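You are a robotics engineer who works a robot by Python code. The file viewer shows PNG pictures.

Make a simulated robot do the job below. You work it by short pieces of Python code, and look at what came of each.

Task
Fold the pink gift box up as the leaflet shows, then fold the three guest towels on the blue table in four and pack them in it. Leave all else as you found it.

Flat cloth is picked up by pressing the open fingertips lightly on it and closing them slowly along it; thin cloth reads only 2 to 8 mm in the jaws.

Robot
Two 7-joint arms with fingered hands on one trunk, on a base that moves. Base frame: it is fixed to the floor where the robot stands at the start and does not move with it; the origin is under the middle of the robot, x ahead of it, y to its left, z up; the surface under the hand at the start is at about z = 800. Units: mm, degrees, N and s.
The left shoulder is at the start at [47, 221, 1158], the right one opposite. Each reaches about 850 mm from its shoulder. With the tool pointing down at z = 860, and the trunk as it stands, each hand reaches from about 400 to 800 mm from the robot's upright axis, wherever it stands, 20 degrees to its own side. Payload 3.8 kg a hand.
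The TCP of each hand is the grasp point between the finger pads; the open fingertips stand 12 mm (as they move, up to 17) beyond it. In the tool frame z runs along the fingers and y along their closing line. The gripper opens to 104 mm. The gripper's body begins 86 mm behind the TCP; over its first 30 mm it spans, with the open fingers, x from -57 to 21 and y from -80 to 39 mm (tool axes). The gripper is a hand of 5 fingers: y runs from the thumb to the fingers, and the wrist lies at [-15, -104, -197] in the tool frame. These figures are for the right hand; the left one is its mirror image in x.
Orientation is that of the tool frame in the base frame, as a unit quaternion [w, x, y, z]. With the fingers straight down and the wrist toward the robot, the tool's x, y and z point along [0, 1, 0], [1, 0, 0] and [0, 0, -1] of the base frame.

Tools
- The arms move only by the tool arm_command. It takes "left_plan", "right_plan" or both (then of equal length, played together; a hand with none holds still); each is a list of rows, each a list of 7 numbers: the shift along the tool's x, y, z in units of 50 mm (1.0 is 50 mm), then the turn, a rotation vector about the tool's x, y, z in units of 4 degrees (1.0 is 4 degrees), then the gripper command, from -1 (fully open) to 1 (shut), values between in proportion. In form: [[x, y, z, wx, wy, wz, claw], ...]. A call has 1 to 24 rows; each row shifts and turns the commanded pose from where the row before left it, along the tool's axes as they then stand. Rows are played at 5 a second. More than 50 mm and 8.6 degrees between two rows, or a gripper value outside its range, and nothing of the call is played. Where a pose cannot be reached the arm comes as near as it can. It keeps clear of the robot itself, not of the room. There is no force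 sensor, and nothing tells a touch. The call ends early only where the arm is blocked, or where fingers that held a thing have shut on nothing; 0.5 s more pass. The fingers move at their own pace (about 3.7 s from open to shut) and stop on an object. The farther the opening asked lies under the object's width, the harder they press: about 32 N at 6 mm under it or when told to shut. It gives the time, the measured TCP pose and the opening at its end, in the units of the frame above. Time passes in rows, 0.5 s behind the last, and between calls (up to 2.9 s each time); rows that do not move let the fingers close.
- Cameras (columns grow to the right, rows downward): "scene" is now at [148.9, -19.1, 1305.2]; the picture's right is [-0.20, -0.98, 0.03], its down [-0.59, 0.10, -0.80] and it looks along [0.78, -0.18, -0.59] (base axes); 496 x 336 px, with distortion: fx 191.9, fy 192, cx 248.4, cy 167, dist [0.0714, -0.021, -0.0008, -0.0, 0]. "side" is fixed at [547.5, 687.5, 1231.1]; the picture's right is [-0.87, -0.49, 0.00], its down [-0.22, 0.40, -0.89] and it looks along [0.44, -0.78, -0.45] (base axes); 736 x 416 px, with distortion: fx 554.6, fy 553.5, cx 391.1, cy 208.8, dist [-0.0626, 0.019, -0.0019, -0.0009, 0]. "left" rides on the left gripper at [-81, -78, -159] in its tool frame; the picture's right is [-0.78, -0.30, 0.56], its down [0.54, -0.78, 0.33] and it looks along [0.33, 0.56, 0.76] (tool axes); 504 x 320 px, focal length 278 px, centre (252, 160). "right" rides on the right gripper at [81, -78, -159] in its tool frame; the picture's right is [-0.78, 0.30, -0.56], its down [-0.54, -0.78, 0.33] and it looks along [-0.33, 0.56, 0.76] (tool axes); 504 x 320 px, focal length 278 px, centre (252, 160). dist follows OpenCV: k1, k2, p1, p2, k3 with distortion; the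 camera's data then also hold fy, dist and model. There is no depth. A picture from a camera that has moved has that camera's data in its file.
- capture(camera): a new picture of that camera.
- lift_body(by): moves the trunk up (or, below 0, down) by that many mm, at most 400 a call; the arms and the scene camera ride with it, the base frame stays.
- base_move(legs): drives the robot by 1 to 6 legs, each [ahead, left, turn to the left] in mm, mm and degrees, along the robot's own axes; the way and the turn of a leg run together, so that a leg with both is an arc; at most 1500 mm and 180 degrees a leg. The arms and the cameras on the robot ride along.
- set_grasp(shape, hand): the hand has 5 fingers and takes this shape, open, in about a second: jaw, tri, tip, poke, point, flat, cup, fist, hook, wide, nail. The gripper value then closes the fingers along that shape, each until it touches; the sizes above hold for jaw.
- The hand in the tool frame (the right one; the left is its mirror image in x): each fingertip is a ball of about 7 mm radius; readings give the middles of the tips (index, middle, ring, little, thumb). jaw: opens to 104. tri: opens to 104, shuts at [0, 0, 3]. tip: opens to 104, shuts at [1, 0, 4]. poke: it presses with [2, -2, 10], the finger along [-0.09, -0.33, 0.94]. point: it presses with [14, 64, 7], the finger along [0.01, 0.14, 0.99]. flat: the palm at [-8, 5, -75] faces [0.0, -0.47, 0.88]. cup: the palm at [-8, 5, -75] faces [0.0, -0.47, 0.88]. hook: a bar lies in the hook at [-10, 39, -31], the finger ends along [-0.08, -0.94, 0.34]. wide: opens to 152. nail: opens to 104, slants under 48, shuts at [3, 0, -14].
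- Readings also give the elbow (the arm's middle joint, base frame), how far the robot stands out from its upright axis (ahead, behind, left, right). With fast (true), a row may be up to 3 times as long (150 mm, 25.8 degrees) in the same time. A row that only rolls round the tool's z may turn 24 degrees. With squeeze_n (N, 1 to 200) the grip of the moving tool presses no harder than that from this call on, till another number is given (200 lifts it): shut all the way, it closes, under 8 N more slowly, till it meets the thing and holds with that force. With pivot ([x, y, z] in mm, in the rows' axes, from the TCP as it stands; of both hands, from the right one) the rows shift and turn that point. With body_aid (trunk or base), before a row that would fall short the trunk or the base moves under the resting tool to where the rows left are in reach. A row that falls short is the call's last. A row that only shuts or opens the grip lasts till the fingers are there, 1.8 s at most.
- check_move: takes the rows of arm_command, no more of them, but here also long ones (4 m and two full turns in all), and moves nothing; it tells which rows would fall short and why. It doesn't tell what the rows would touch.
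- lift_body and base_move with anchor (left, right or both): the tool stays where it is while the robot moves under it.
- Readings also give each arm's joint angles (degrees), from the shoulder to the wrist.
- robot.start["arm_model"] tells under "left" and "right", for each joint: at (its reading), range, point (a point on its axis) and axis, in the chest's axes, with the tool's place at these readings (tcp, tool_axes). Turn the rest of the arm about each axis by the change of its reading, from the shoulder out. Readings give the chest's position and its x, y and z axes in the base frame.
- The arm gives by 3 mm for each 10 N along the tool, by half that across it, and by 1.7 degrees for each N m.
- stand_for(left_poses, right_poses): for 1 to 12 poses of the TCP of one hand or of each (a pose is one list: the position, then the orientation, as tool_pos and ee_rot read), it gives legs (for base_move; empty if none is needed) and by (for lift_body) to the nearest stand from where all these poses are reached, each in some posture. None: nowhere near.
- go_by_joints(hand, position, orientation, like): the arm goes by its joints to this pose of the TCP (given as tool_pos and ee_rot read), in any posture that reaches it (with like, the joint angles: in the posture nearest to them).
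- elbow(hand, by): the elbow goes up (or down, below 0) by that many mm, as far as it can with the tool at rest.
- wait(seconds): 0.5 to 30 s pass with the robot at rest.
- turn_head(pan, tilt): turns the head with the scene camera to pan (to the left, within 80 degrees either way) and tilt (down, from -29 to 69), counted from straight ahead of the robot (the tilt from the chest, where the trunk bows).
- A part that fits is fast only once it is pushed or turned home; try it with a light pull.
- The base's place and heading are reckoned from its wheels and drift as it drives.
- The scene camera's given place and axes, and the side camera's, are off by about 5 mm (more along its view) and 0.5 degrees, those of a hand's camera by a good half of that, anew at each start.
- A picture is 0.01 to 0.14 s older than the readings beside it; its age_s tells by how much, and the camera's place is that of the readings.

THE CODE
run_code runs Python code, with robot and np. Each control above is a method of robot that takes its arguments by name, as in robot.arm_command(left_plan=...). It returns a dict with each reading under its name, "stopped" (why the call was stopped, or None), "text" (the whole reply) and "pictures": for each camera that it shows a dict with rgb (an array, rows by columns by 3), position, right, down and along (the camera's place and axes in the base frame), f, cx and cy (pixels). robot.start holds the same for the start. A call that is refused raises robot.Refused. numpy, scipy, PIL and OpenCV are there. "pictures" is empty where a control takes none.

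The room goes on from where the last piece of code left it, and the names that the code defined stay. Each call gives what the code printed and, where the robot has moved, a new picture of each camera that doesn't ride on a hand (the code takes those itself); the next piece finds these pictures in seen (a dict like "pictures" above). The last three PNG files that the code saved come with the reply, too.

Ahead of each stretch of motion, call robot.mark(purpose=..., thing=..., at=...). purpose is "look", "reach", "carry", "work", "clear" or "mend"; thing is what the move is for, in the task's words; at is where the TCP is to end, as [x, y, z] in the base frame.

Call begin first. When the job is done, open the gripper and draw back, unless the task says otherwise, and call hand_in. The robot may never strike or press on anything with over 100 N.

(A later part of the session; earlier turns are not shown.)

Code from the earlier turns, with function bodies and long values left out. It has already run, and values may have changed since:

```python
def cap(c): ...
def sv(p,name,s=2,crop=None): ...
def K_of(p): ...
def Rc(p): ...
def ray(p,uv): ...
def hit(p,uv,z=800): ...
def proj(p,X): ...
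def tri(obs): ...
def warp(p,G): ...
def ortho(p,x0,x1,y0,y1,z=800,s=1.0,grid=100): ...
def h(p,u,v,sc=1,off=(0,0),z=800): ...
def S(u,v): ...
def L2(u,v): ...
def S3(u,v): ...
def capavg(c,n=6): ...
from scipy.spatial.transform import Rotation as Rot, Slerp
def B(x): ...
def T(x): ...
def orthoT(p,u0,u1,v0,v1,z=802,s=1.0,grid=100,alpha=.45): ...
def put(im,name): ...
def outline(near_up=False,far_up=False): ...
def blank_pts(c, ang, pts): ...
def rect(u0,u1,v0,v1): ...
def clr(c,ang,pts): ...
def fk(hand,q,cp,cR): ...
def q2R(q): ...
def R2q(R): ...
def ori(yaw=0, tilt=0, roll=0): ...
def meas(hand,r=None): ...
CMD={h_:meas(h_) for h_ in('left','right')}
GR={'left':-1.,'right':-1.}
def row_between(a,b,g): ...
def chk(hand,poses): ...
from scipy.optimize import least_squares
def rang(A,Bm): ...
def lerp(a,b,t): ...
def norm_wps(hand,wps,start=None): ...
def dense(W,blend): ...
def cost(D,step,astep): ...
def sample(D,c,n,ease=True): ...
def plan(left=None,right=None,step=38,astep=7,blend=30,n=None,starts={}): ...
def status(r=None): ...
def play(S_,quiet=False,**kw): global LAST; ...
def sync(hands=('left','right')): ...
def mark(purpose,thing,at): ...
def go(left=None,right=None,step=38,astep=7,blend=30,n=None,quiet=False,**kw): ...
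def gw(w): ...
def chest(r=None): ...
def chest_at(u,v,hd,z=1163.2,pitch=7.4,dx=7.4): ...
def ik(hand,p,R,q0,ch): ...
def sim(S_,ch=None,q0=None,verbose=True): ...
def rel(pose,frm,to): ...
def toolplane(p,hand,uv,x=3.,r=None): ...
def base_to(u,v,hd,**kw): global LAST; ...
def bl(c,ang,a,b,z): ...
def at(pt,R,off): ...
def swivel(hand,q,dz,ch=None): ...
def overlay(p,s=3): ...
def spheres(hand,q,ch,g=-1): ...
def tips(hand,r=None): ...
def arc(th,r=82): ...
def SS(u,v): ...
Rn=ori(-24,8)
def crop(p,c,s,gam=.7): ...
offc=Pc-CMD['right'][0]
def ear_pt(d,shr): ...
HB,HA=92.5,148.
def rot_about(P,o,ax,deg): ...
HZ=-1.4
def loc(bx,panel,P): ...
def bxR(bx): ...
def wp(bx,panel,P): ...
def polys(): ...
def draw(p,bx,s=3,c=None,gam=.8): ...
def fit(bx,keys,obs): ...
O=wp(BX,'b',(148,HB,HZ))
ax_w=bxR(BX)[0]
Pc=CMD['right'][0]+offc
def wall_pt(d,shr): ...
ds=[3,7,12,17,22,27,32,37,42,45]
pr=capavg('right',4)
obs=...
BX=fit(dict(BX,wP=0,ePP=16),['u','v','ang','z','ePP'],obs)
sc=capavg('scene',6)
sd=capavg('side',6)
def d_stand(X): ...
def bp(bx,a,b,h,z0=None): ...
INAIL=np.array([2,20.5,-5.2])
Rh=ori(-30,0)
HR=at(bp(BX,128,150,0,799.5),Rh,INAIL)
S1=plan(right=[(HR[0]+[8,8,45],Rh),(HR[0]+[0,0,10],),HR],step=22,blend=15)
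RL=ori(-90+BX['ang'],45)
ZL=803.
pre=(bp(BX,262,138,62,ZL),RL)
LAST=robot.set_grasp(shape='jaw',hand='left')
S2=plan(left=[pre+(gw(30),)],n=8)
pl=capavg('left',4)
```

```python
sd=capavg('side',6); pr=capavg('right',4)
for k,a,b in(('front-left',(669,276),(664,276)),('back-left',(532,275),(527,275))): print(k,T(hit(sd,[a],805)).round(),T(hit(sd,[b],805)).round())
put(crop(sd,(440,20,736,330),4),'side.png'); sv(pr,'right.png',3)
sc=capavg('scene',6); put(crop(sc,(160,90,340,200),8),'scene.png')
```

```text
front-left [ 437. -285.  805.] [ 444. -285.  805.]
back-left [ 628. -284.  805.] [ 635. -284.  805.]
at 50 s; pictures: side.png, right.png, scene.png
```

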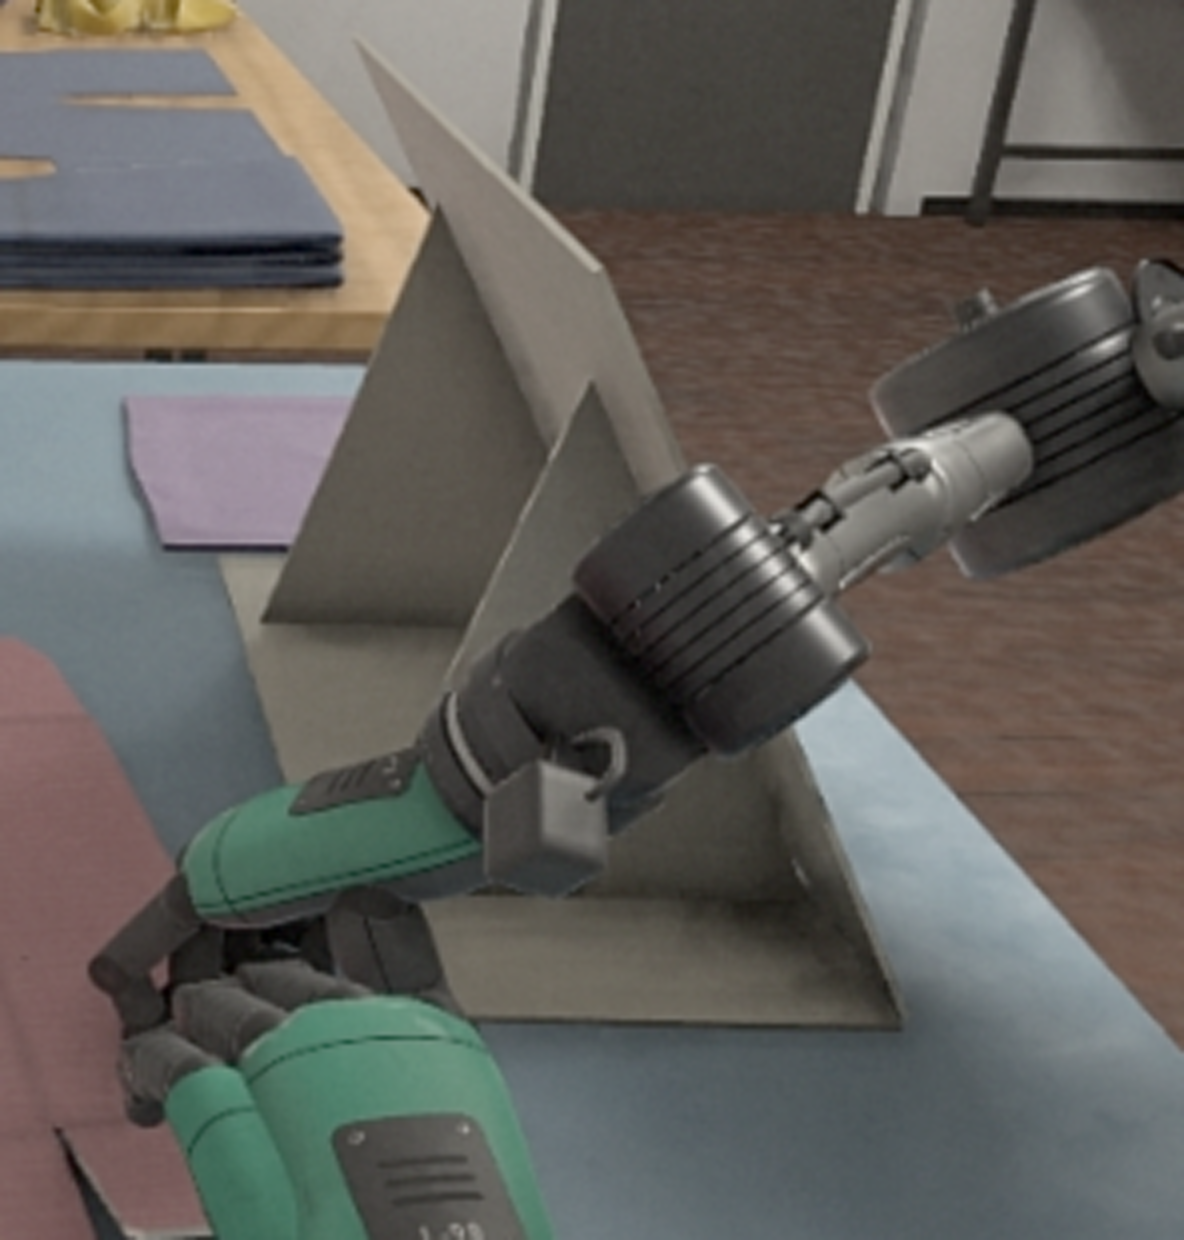

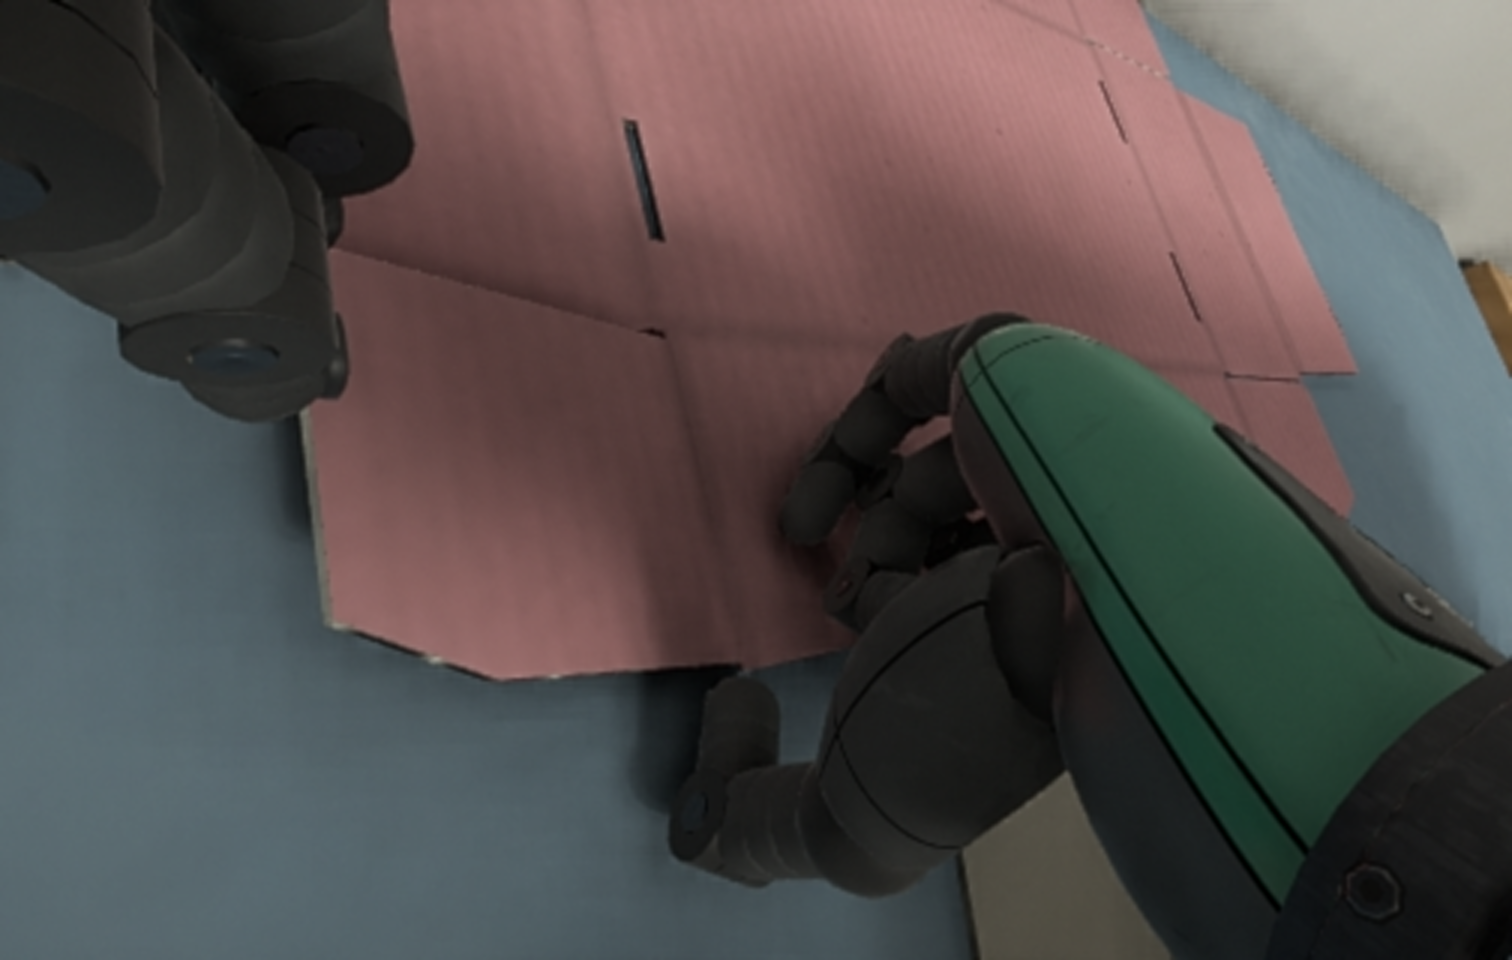

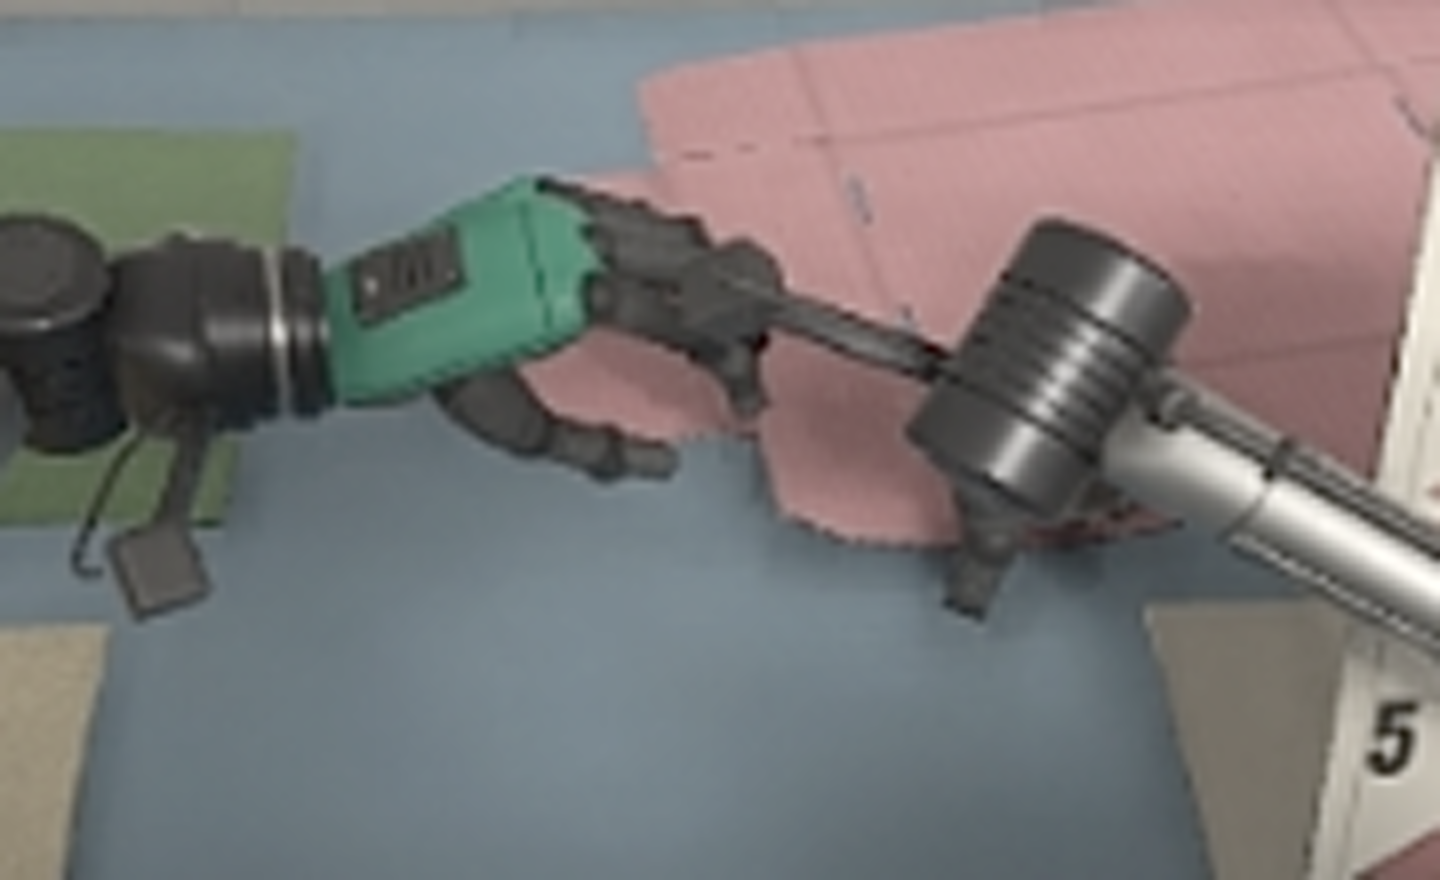

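```python
def d_stand(X):
    a=np.array([440,803.]);b=np.array([588,1069.]);c=np.array([637,803.]);Q=X[:,[0,2]]
    def sg(a,b): t=np.clip((Q-a)@(b-a)/((b-a)@(b-a)),0,1);return np.linalg.norm(Q-a-t[:,None]*(b-a),axis=1)
    d1=np.hypot(sg(a,b),np.maximum(0,np.maximum(X[:,1]-STV,STV-437-X[:,1])))
    d2=np.hypot(sg(a+(b-a)*.8,c),np.maximum(0,np.maximum(X[:,1]-STV+70,STV-367-X[:,1])))
    return np.minimum(d1,d2)
STV=-281.
import io,contextlib,ast
def simw(S_,**k):
    f=io.StringIO()
    with contextlib.redirect_stdout(f): q=sim(S_,**k)
    t=f.getvalue(); w=eval(t.split('rows ')[1].split('\n')[0]); return w,t
def safe(S_,m=12,arms=10,skip=(),**kw):
    w,t=simw(S_); bad={k:v for k,v in w.items() if k not in skip and v[0]<(-2 if 'ik' in k else arms if k=='arms' else m)}
    if bad: print(t); raise RuntimeError('clearance '+str(bad))
    print({k:v[0] for k,v in w.items() if v[0]<40 and 'ik' not in k}); return play(S_,**kw)
TH30=np.array([0,-22,3.3])
G=(bp(BX,190,138,44.5,ZL),RL)
S1=plan(left=[at(bp(BX,250,138,13.5,ZL),RL,TH30),at(bp(BX,226,138,14,ZL),RL,TH30),G],step=12,blend=8)
mark("reach","ear of the pink gift box",G[0])
safe(S1,arms=0); 
put(crop(capavg('scene',4),(200,100,330,180),9),'scene.png'); sv(capavg('left',3),'left.png',2); sv(capavg('right',3),'right.png',2)
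```

```text
{'arms': 19}
NOTE ["left joints allow a turn about the tool's z of: [50.0, -30.0]"]
left tcp [ 695.3 -196.   847.6] err [1.4 0.6 0.1] 0.3 w 31.5 elb [393. 172. 944.] q [46, 13, -42, 65, 114, -52, -85]
right tcp [ 672.9 -251.4  797.2] err [ 1.9 -0.3  2.9] 0.7 w 35.0 elb [ 354. -457.  965.] q [46, 33, -56, 103, 12, -91, 79]
at 52 s; pictures: scene, side, scene.png, left.png, right.png
```

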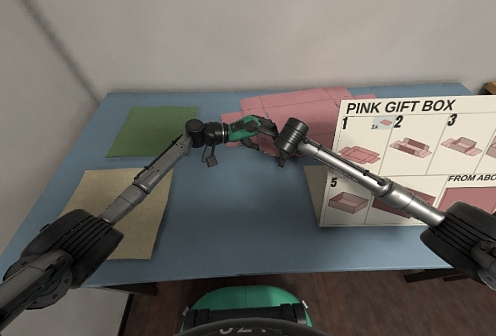

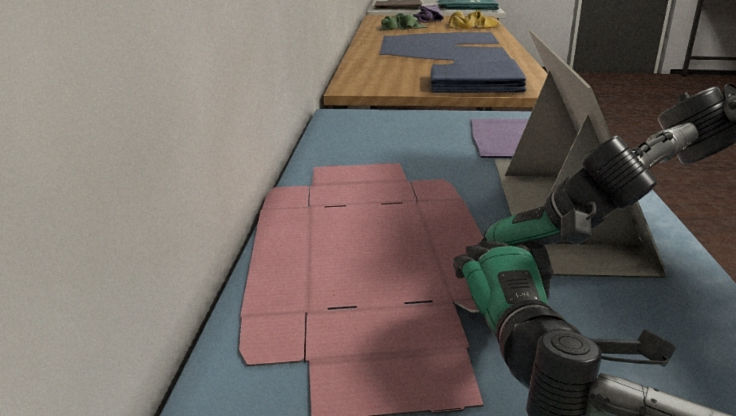

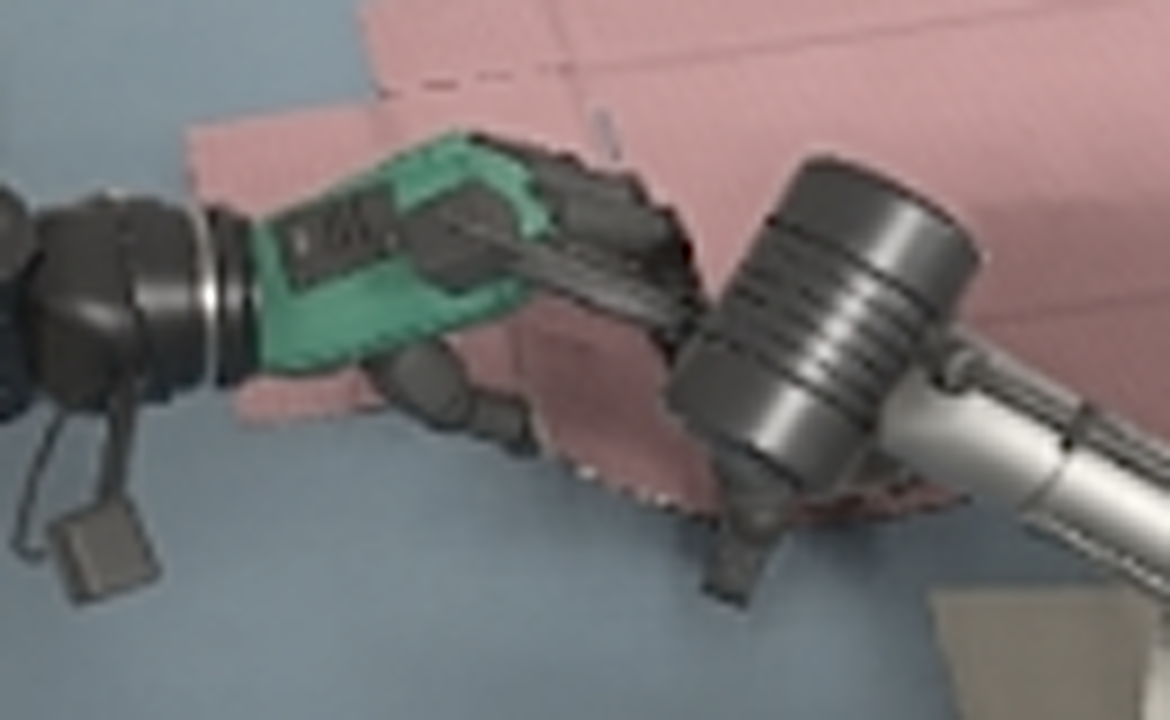

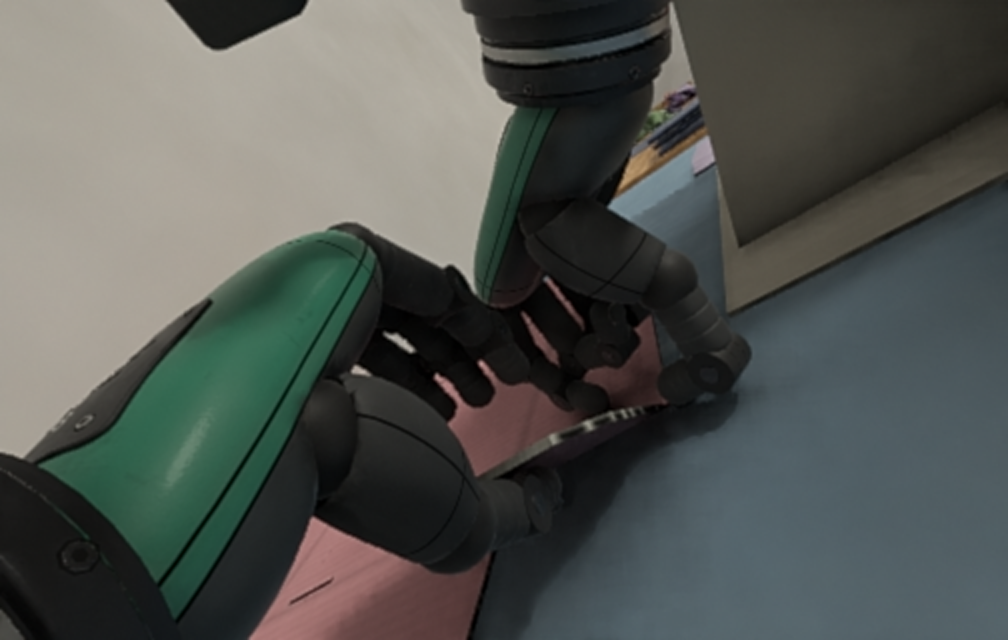

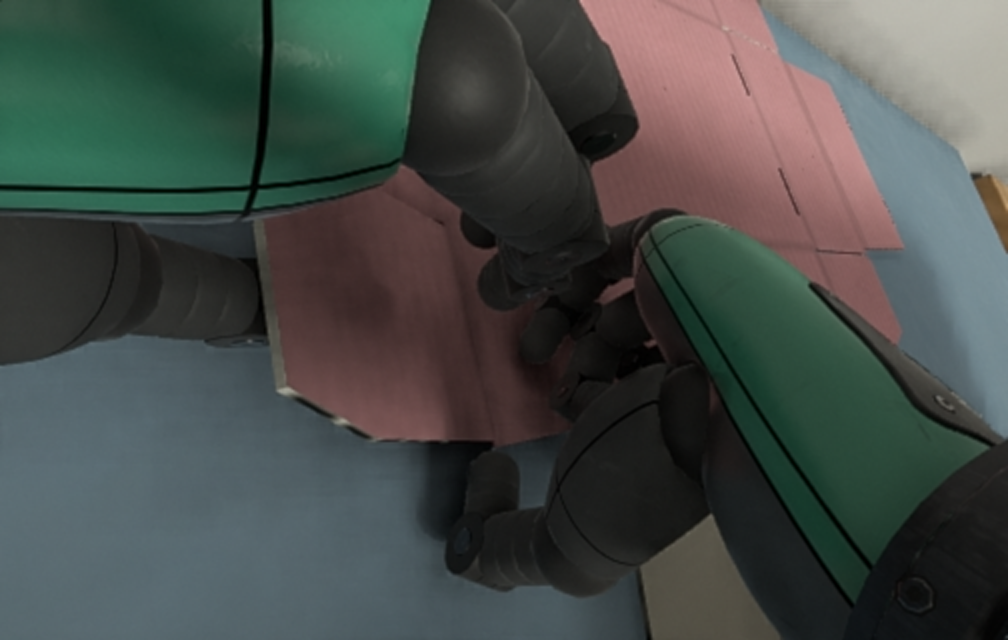

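```python
mark("work","ear of the pink gift box",G[0])
play({'left':[(CMD['left'][0],CMD['left'][1],1.0)]*2},squeeze_n=18); print(LAST['left_fingertips'])
pr=capavg('right',3); sv(pr,'right.png',2)
p=CMD['right'][0]
park=(np.array([500,-255,1010.]),ori(0,10))
S1=plan(right=[(p+[-12,0,25],),(p+[-75,-5,110],ori(-20,5)),park],step=30)
w,t=simw(S1);print(t)
print([round(float((lambda X:(d_stand(X[:,:3])-X[:,3]).min())(spheres('right',ik('right',s[0],s[1],LAST['right_joint angles'],chest())[0],chest())[0]))) for s in S1['right']])
```

```text
NOTE ["left joints allow a turn about the tool's z of: [50.0, -30.0]"]
left tcp [ 695.4 -195.6  848.1] err [1.5 1.  0.6] 0.2 w 0.0 elb [393. 172. 944.] q [46, 13, -42, 65, 114, -52, -85]
right tcp [ 673.1 -251.6  796.4] err [ 2.1 -0.5  2.1] 0.7 w 36.1 elb [ 354. -457.  965.] q [46, 33, -56, 103, 12, -91, 79]
[[-5.4, -0.6, 2.2], [11.8, 0.2, 3.3], [28.8, -0.3, -1.8], [41.4, 2.3, -13.0], [0.1, -12.7, 2.2]]
11 rows {'right ik': (-104, 10, ''), 'right stand': (-10, 6, 'knuck'), 'right table': (74, 0, 'knuck'), 'right wall': (343, 0, 'fing'), 'arms': (37, 0, 'fing/knuck')}
   right [ 43.  64. -30. 143.  43. -99.  67.] elbow [ 280. -571. 1058.]

[6, 24, 12, 1, 1, -5, -10, -5, -8, -2, 4]
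at 55 s; pictures: scene, side, right.png
```

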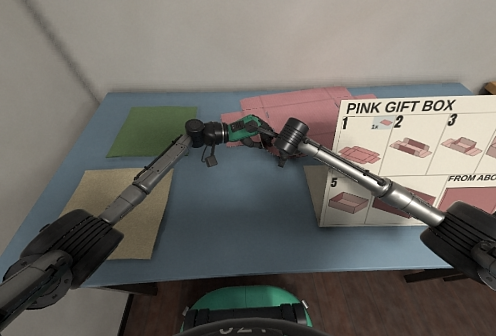

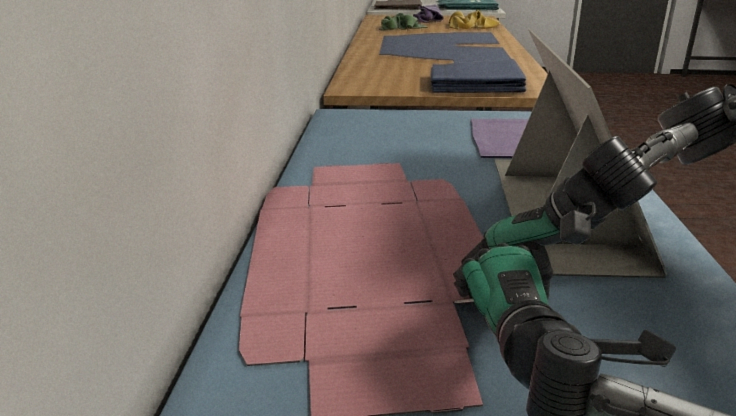

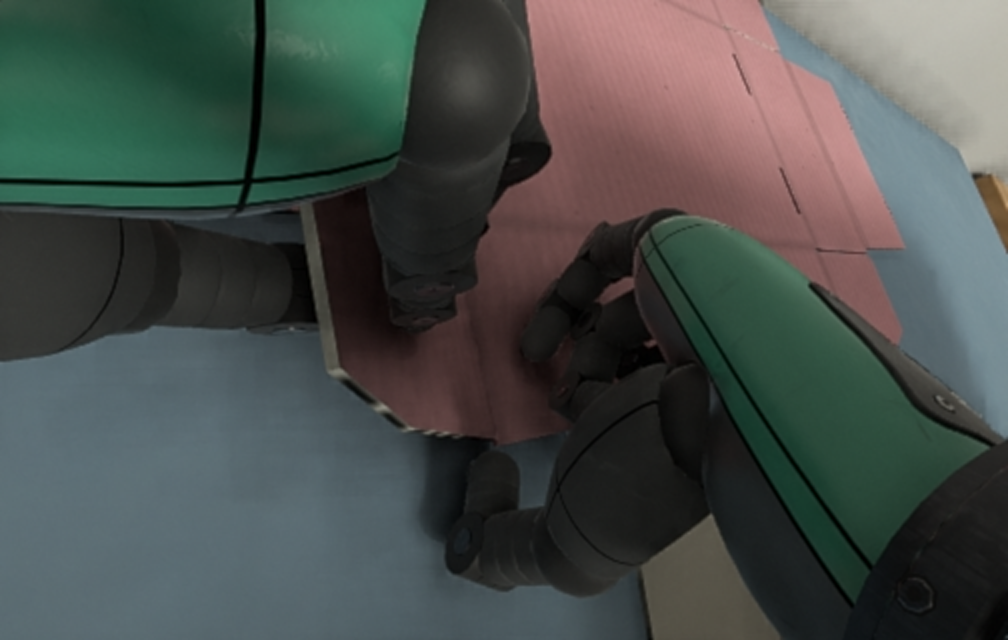

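```python
def box_T(u,v,ang,lift,piv=-190.):
    b=dict(BX,u=u,v=v,ang=ang); Rb=bxR(b).T; Rl=Rot.from_rotvec(np.array([0,-1,0])*np.radians(lift)).as_matrix()
    t=np.array([piv,0,0])-Rl@[piv,0,0]
    return np.array([u,v,BX['z']])+Rb@t,Rb@Rl
T0=box_T(BX['u'],BX['v'],BX['ang'],0); HL=(T0[1].T@(CMD['left'][0]-T0[0]),T0[1].T@CMD['left'][1])
def handle(u,v,ang,lift): t,R=box_T(u,v,ang,lift); return (t+R@HL[0],R@HL[1])
p=CMD['right'][0].copy()
Sa=plan(right=[(p+[-10,0,32],)],n=2)
Sb=plan(left=[handle(848,-330,7,1),handle(836,-290,8,5)],right=[(p+[-18,22,80],ori(-28,5)),([600,-185,970],ori(-15,10)),([560,-175,1035],ori(0,10))],step=26,starts={'right':Sa['right'][-1]})
Sa['left']=[(CMD['left'][0],CMD['left'][1],1.)]*2
S1={h_:Sa[h_]+Sb[h_] for h_ in Sb}
w,t=simw(S1);print(t)
q=LAST['right_joint angles'];o=[]
for s in S1['right']:
    q=ik('right',s[0],s[1],q,chest())[0];X=spheres('right',q,chest(),.3)[0];o.append(round(float((d_stand(X[:,:3])-X[:,3]).min())))
print(o)
if min(o[2:])>=14 and o[0]>=0 and w['arms'][0]>=15:
    mark("carry","pink gift box blank",S1['left'][-1][0]); play(S1); print(LAST['left_fingertips'])
    put(crop(capavg('side',4),(180,120,736,416),2.5),'side.png'); sv(capavg('left',3),'left.png',2); put(crop(capavg('scene',4),(90,70,400,270),5),'scene.png')
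```

```text
13 rows {'left ik': (0, 12, ''), 'left stand': (152, 0, 'fing'), 'left table': (62, 0, 'j6'), 'left wall': (171, 12, 'upper'), 'right ik': (0, 12, ''), 'right stand': (5, 0, 'fore'), 'right table': (75, 0, 'knuck'), 'right wall': (340, 0, 'fing'), 'arms': (35, 3, 'fing/fing')}
   left [ 43.  28. -42.  83. 111. -52. -72.] elbow [374. 244. 954.]
   right [  63.   34.  -48.  139.   32. -113.   64.] elbow [ 400. -464. 1029.]

[5, 13, 23, 39, 41, 43, 40, 35, 37, 43, 50, 53, 55]
NOTE ["left joints allow a turn about the tool's z of: [120.0, -30.0]", "right joints allow a turn about the tool's z of: [120.0, -250.0]"]
left tcp [ 675.2 -126.2  880.2] err [ 1.6  0.  -0.3] 0.5 w 0.0 elb [375. 241. 952.] q [43, 27, -41, 82, 111, -53, -72]
right tcp [ 561.3 -176.9 1034.8] err [ 1.3 -1.9 -0.2] 0.5 w 36.7 elb [ 401. -466. 1031.] q [63, 35, -48, 140, 32, -113, 65]
[[-7.9, -1.0, 3.6], [10.2, -0.5, 3.0], [26.4, 1.6, 1.1], [41.4, 2.3, -13.0], [-0.2, -12.9, 2.1]]
at 58 s; pictures: scene, side, side.png, left.png, scene.png
```

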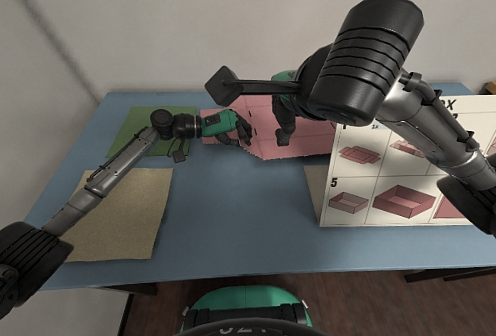

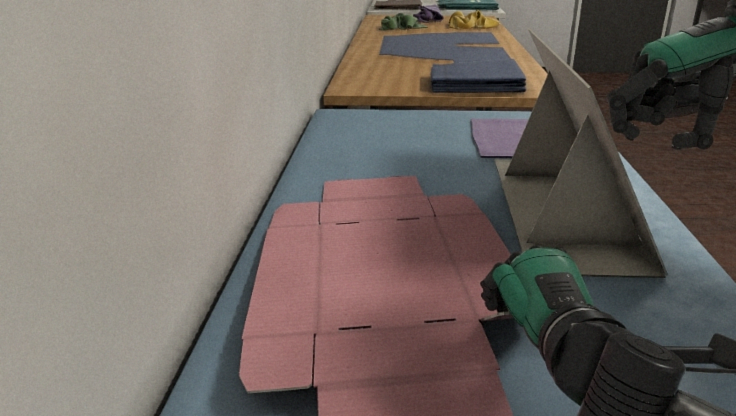

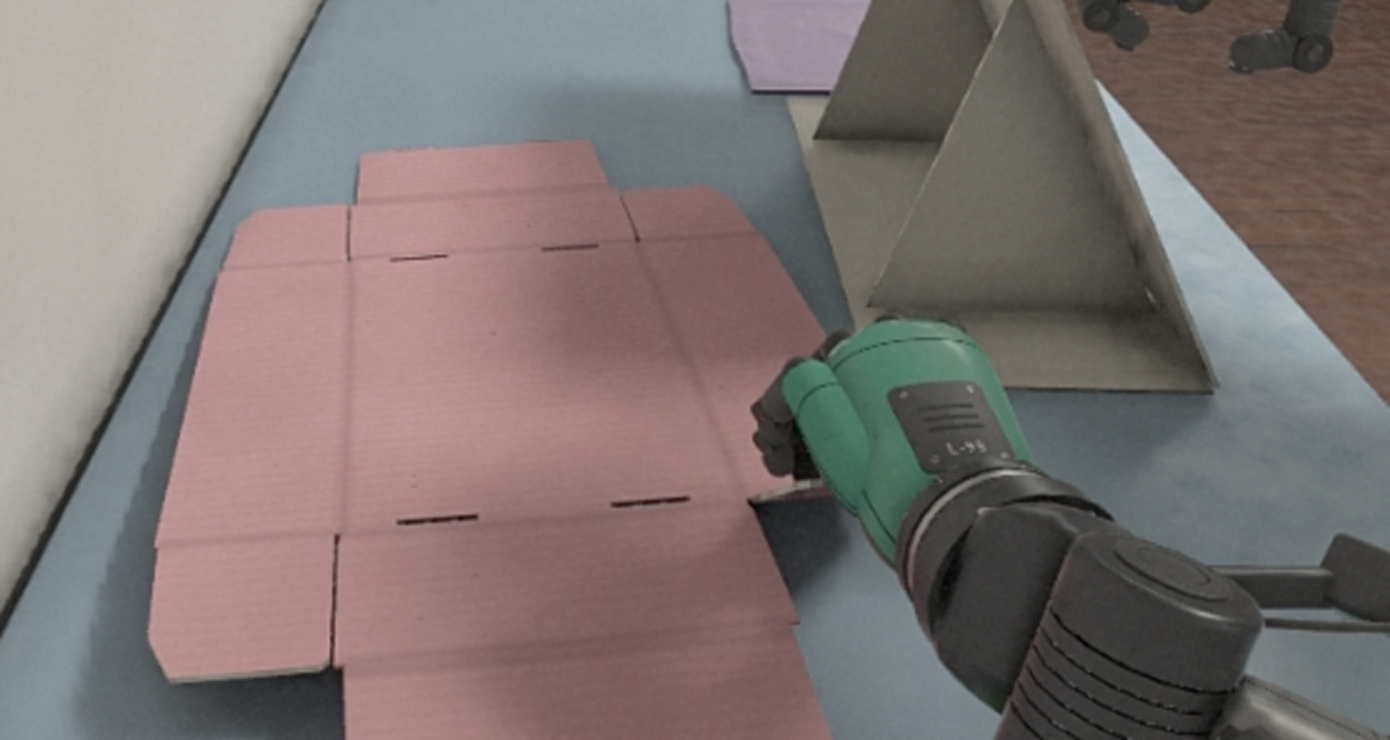

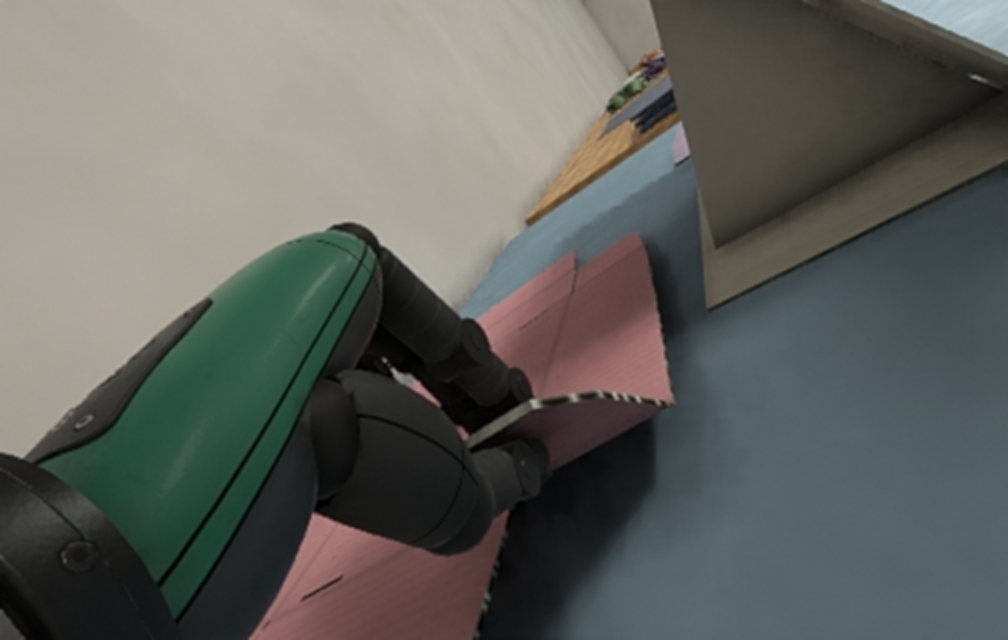

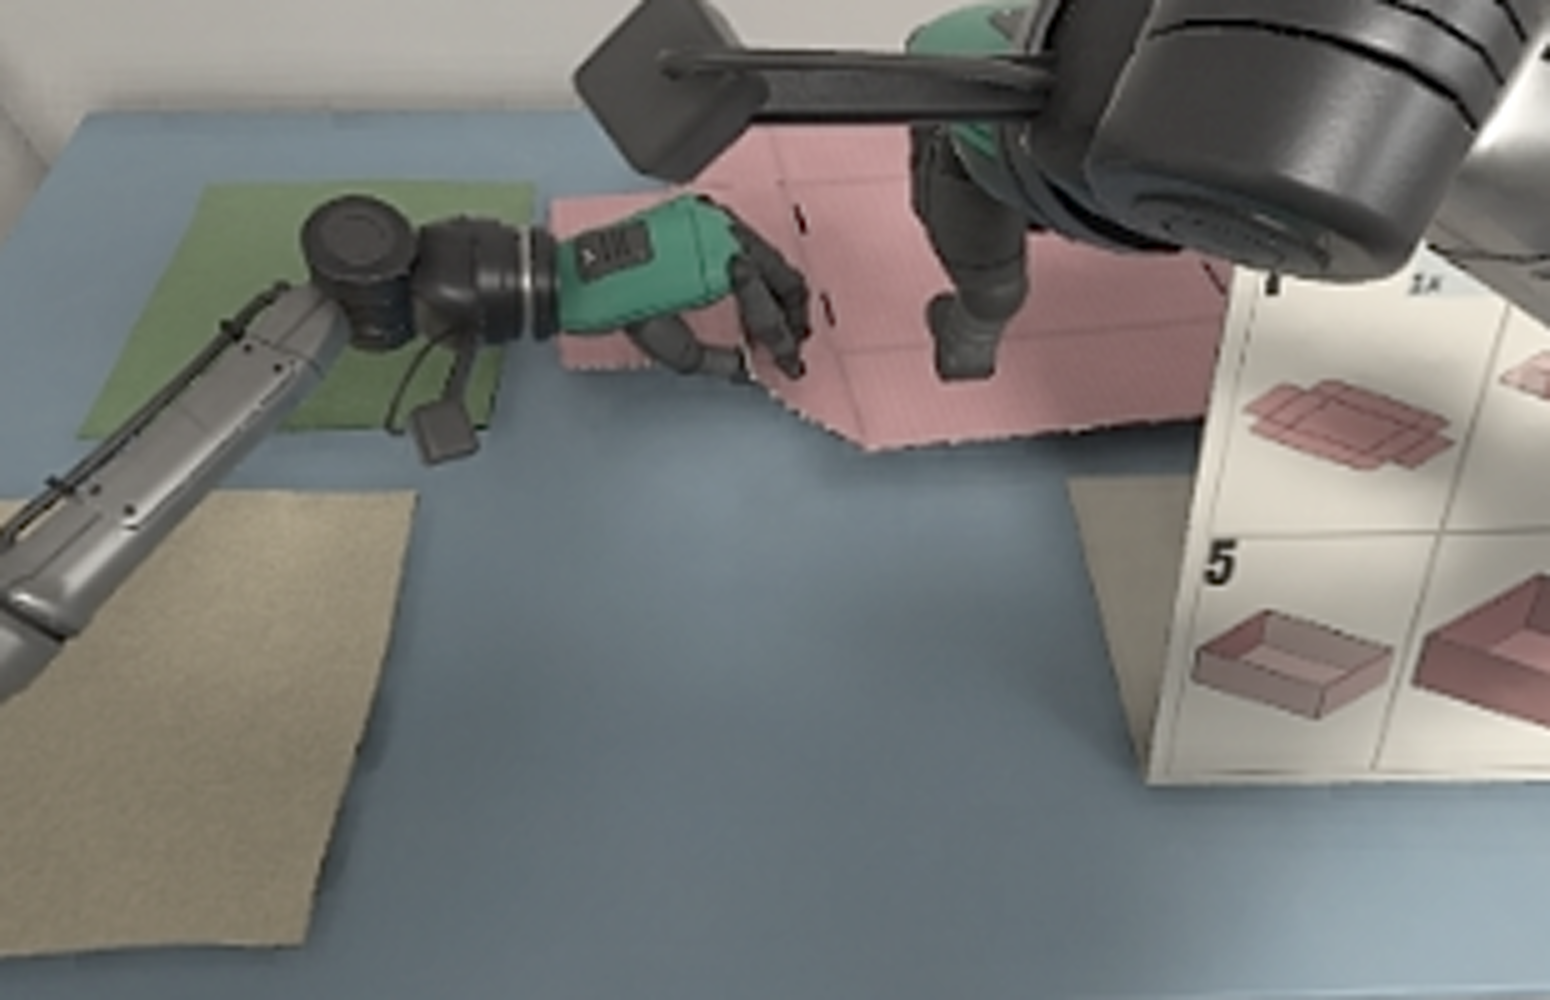

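```python
def corr(p,x):
    q=dict(p); Rr=Rot.from_rotvec(np.radians(x[3:6])).as_matrix(); q['position']=p['position']+x[:3]
    for k in('right','down','along'): q[k]=Rr@p[k]
    return q
def calib(p,pairs,x0=np.zeros(6),sp=8,sr=.8):
    X=np.array([a for a,b in pairs]);U=np.array([b for a,b in pairs])
    s=least_squares(lambda x:np.r_[(proj(corr(p,x),B(X))-U).ravel()/.6,(x[:3]-x0[:3])/sp,(x[3:]-x0[3:])/sr],x0)
    print('calib',s.x.round(2),'rms px',np.sqrt(np.mean((s.fun[:-6]*.6)**2)).round(2)); return s.x
def C(u,v,s,o): return ((u+.5)/s-.5+o[0],(v+.5)/s-.5+o[1])
pts=[('b',(142.7,-66.5),(327,508)),('b',(142.7,-30.5),(412,502)),('b',(142.7,30.5),(557,491)),('b',(142.7,66.5),(641,485)),('b',(-142.7,-66.5),(317,202)),('b',(-142.7,-30.5),(380,199)),('b',(-142.7,30.5),(487,192)),('b',(-142.7,66.5),(548,189)),
('eMP',(234.5,-158),(86,675)),('iM',(-321,-86),(281,84)),('iM',(-321,86),(545,69)),('ePP',(234.5,99.5),(762,564)),('ePP',(234.5,158),(918,553)),('wM',(148,-175),(66,530))]
XS=calib(sd,[(wp(BX,n_,P_),C(*uv,3,(220,140))) for n_,P_,uv in pts])
def side(n=4): return corr(capavg('side',n),XS)
def bxR(bx):
    an=np.radians(bx['ang']); R=np.array([[-np.sin(an),np.cos(an),0],[-np.cos(an),-np.sin(an),0],[0,0,1]])
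    return Rot.from_euler('xy',[bx.get('roll',0),-bx.get('lift',0)],degrees=True).as_matrix().T@R
sd=side()
o=(180,120)
pts=[('b',(142.7,-66.5),(398,522)),('b',(142.7,-30.5),(477,516)),('b',(142.7,30.5),(612,505)),('b',(142.7,66.5),(689,498)),('b',(-142.7,-66.5),(391,260)),('b',(-142.7,-30.5),(446,256)),('b',(-142.7,30.5),(543,249)),('b',(-142.7,66.5),(597,245)),
('eMP',(234.5,-158),(170,679)),('iM',(-321,-86),(361,155)),('iM',(-321,86),(590,141)),('wM',(148,-175),(156,545)),('oP',(233,93),(799,622))]
B2=fit(dict(BX,u=836,v=-290,ang=8,lift=4,roll=0,z=818,ePP=45),['u','v','ang','z','lift','roll'],[(sd,n_,P_,C(*uv,2.5,o)) for n_,P_,uv in pts])
for nm,P_ in(('eMP',(234,-158)),('iP',(321,-86)),('iP',(321,86)),('wP',(148,175)),('wP',(0,175)),('wP',(-148,175)),('wM',(-148,-175)),('iM',(-321,0))): print(nm,P_,wp(B2,nm,P_).round())
put(draw(sd,B2,2.5,(180,120,736,416)),'side.png')
print('stand base corners',T(hit(sd,[(527,275),(664,276),(495,160)],803)).round())
```

```text
calib [20.49 -2.76  7.51  0.29  0.32 -1.25] rms px 0.66
{'u': 831.5, 'v': -296.3, 'ang': 6.4, 'z': 822.2, 'lift': 3.7, 'roll': 1.0} res px [0.6 0.7 0.3 0.5 1.4 1.3 0.8 0.5 0.4 1.5 2.2 0.8 0.2]
eMP (234, -158) [962. -46. 835.]
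iP (321, -86) [881.  32. 841.]
iP (321, 86) [710.  12. 844.]
wP (148, 175) [ 641. -169.  835.]
wP (0, 175) [ 658. -316.  825.]
wP (-148, 175) [ 674. -463.  816.]
wM (-148, -175) [1022. -423.  810.]
iM (-321, 0) [ 867. -615.  801.]
stand base corners [[ 635. -297.  803.]
 [ 441. -295.  803.]
 [ 613. -719.  803.]]
at 58 s; pictures: side.png
```

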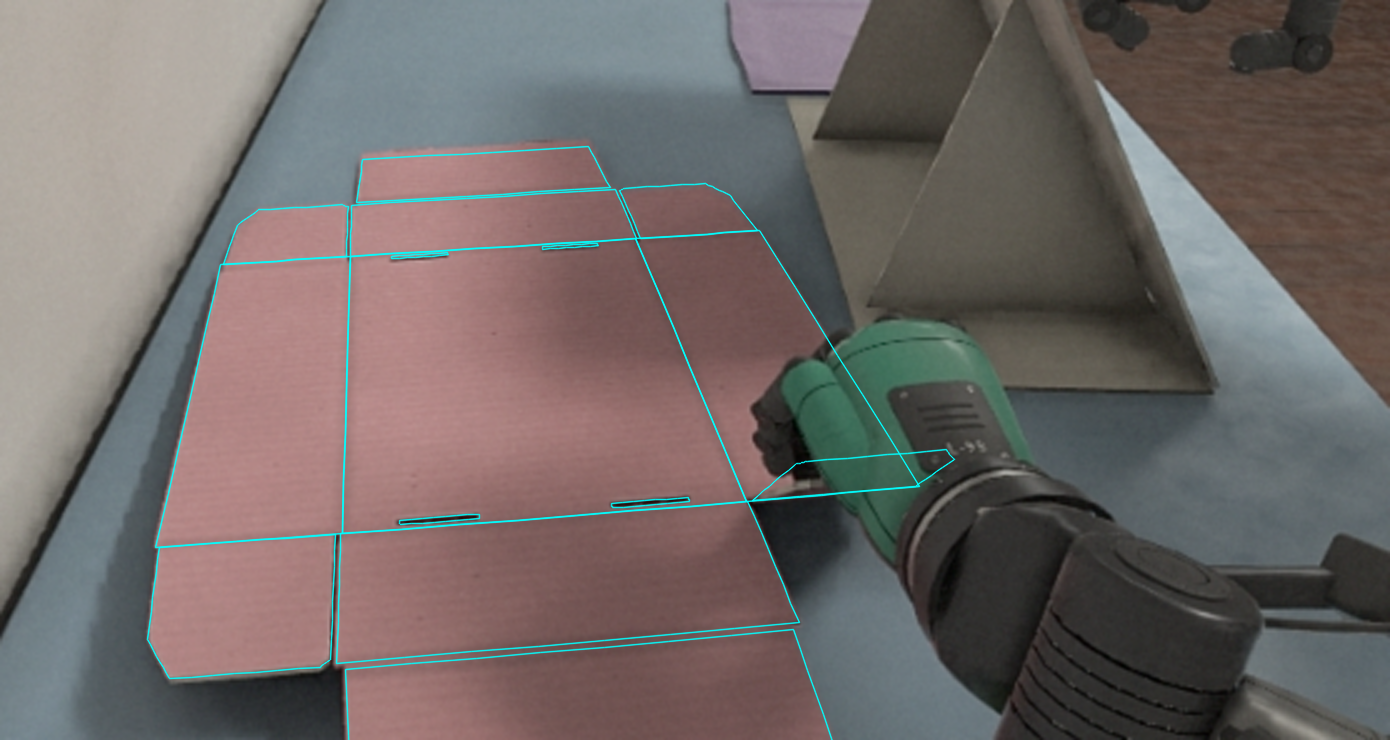

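```python
WPS=[(826,-235,11,6),(798,-172,21,6.5),(768,-140,33,6.5),(738,-122,46,6.5)]
S1=plan(left=[handle(*w_) for w_ in WPS],step=20,astep=3.2,blend=40)
mark("carry","pink gift box blank",S1['left'][-1][0])
safe(S1,squeeze_n=24); print(LAST['left_fingertips'])
sd=side(); t,R=box_T(*WPS[-1]); B2=dict(B2,u=738,v=-122,ang=46,z=828,lift=4.6)
put(draw(sd,B2,2.5,(140,120,736,416)),'side.png'); put(crop(capavg('scene',4),(90,70,400,290),4.5),'scene.png')
```

```text
{}
NOTE ["left joints allow a turn about the tool's z of: [310.0, -30.0]"]
left tcp [513.2 -94.4 890.4] err [2.4 0.  0.2] 0.3 w 0.0 elb [141. 277. 911.] q [-12, 33, -26, 142, 17, -32, 1]
right tcp [ 561.4 -176.7 1034.5] err [ 1.4 -1.7 -0.5] 0.5 w 36.7 elb [ 401. -466. 1031.] q [63, 35, -48, 139, 32, -113, 65]
[[-6.1, -2.1, 2.5], [10.3, -1.0, 3.3], [28.1, 1.0, 1.1], [41.4, 2.3, -13.0], [-0.7, -12.7, 2.0]]
at 61 s; pictures: scene, side, side.png, scene.png
```

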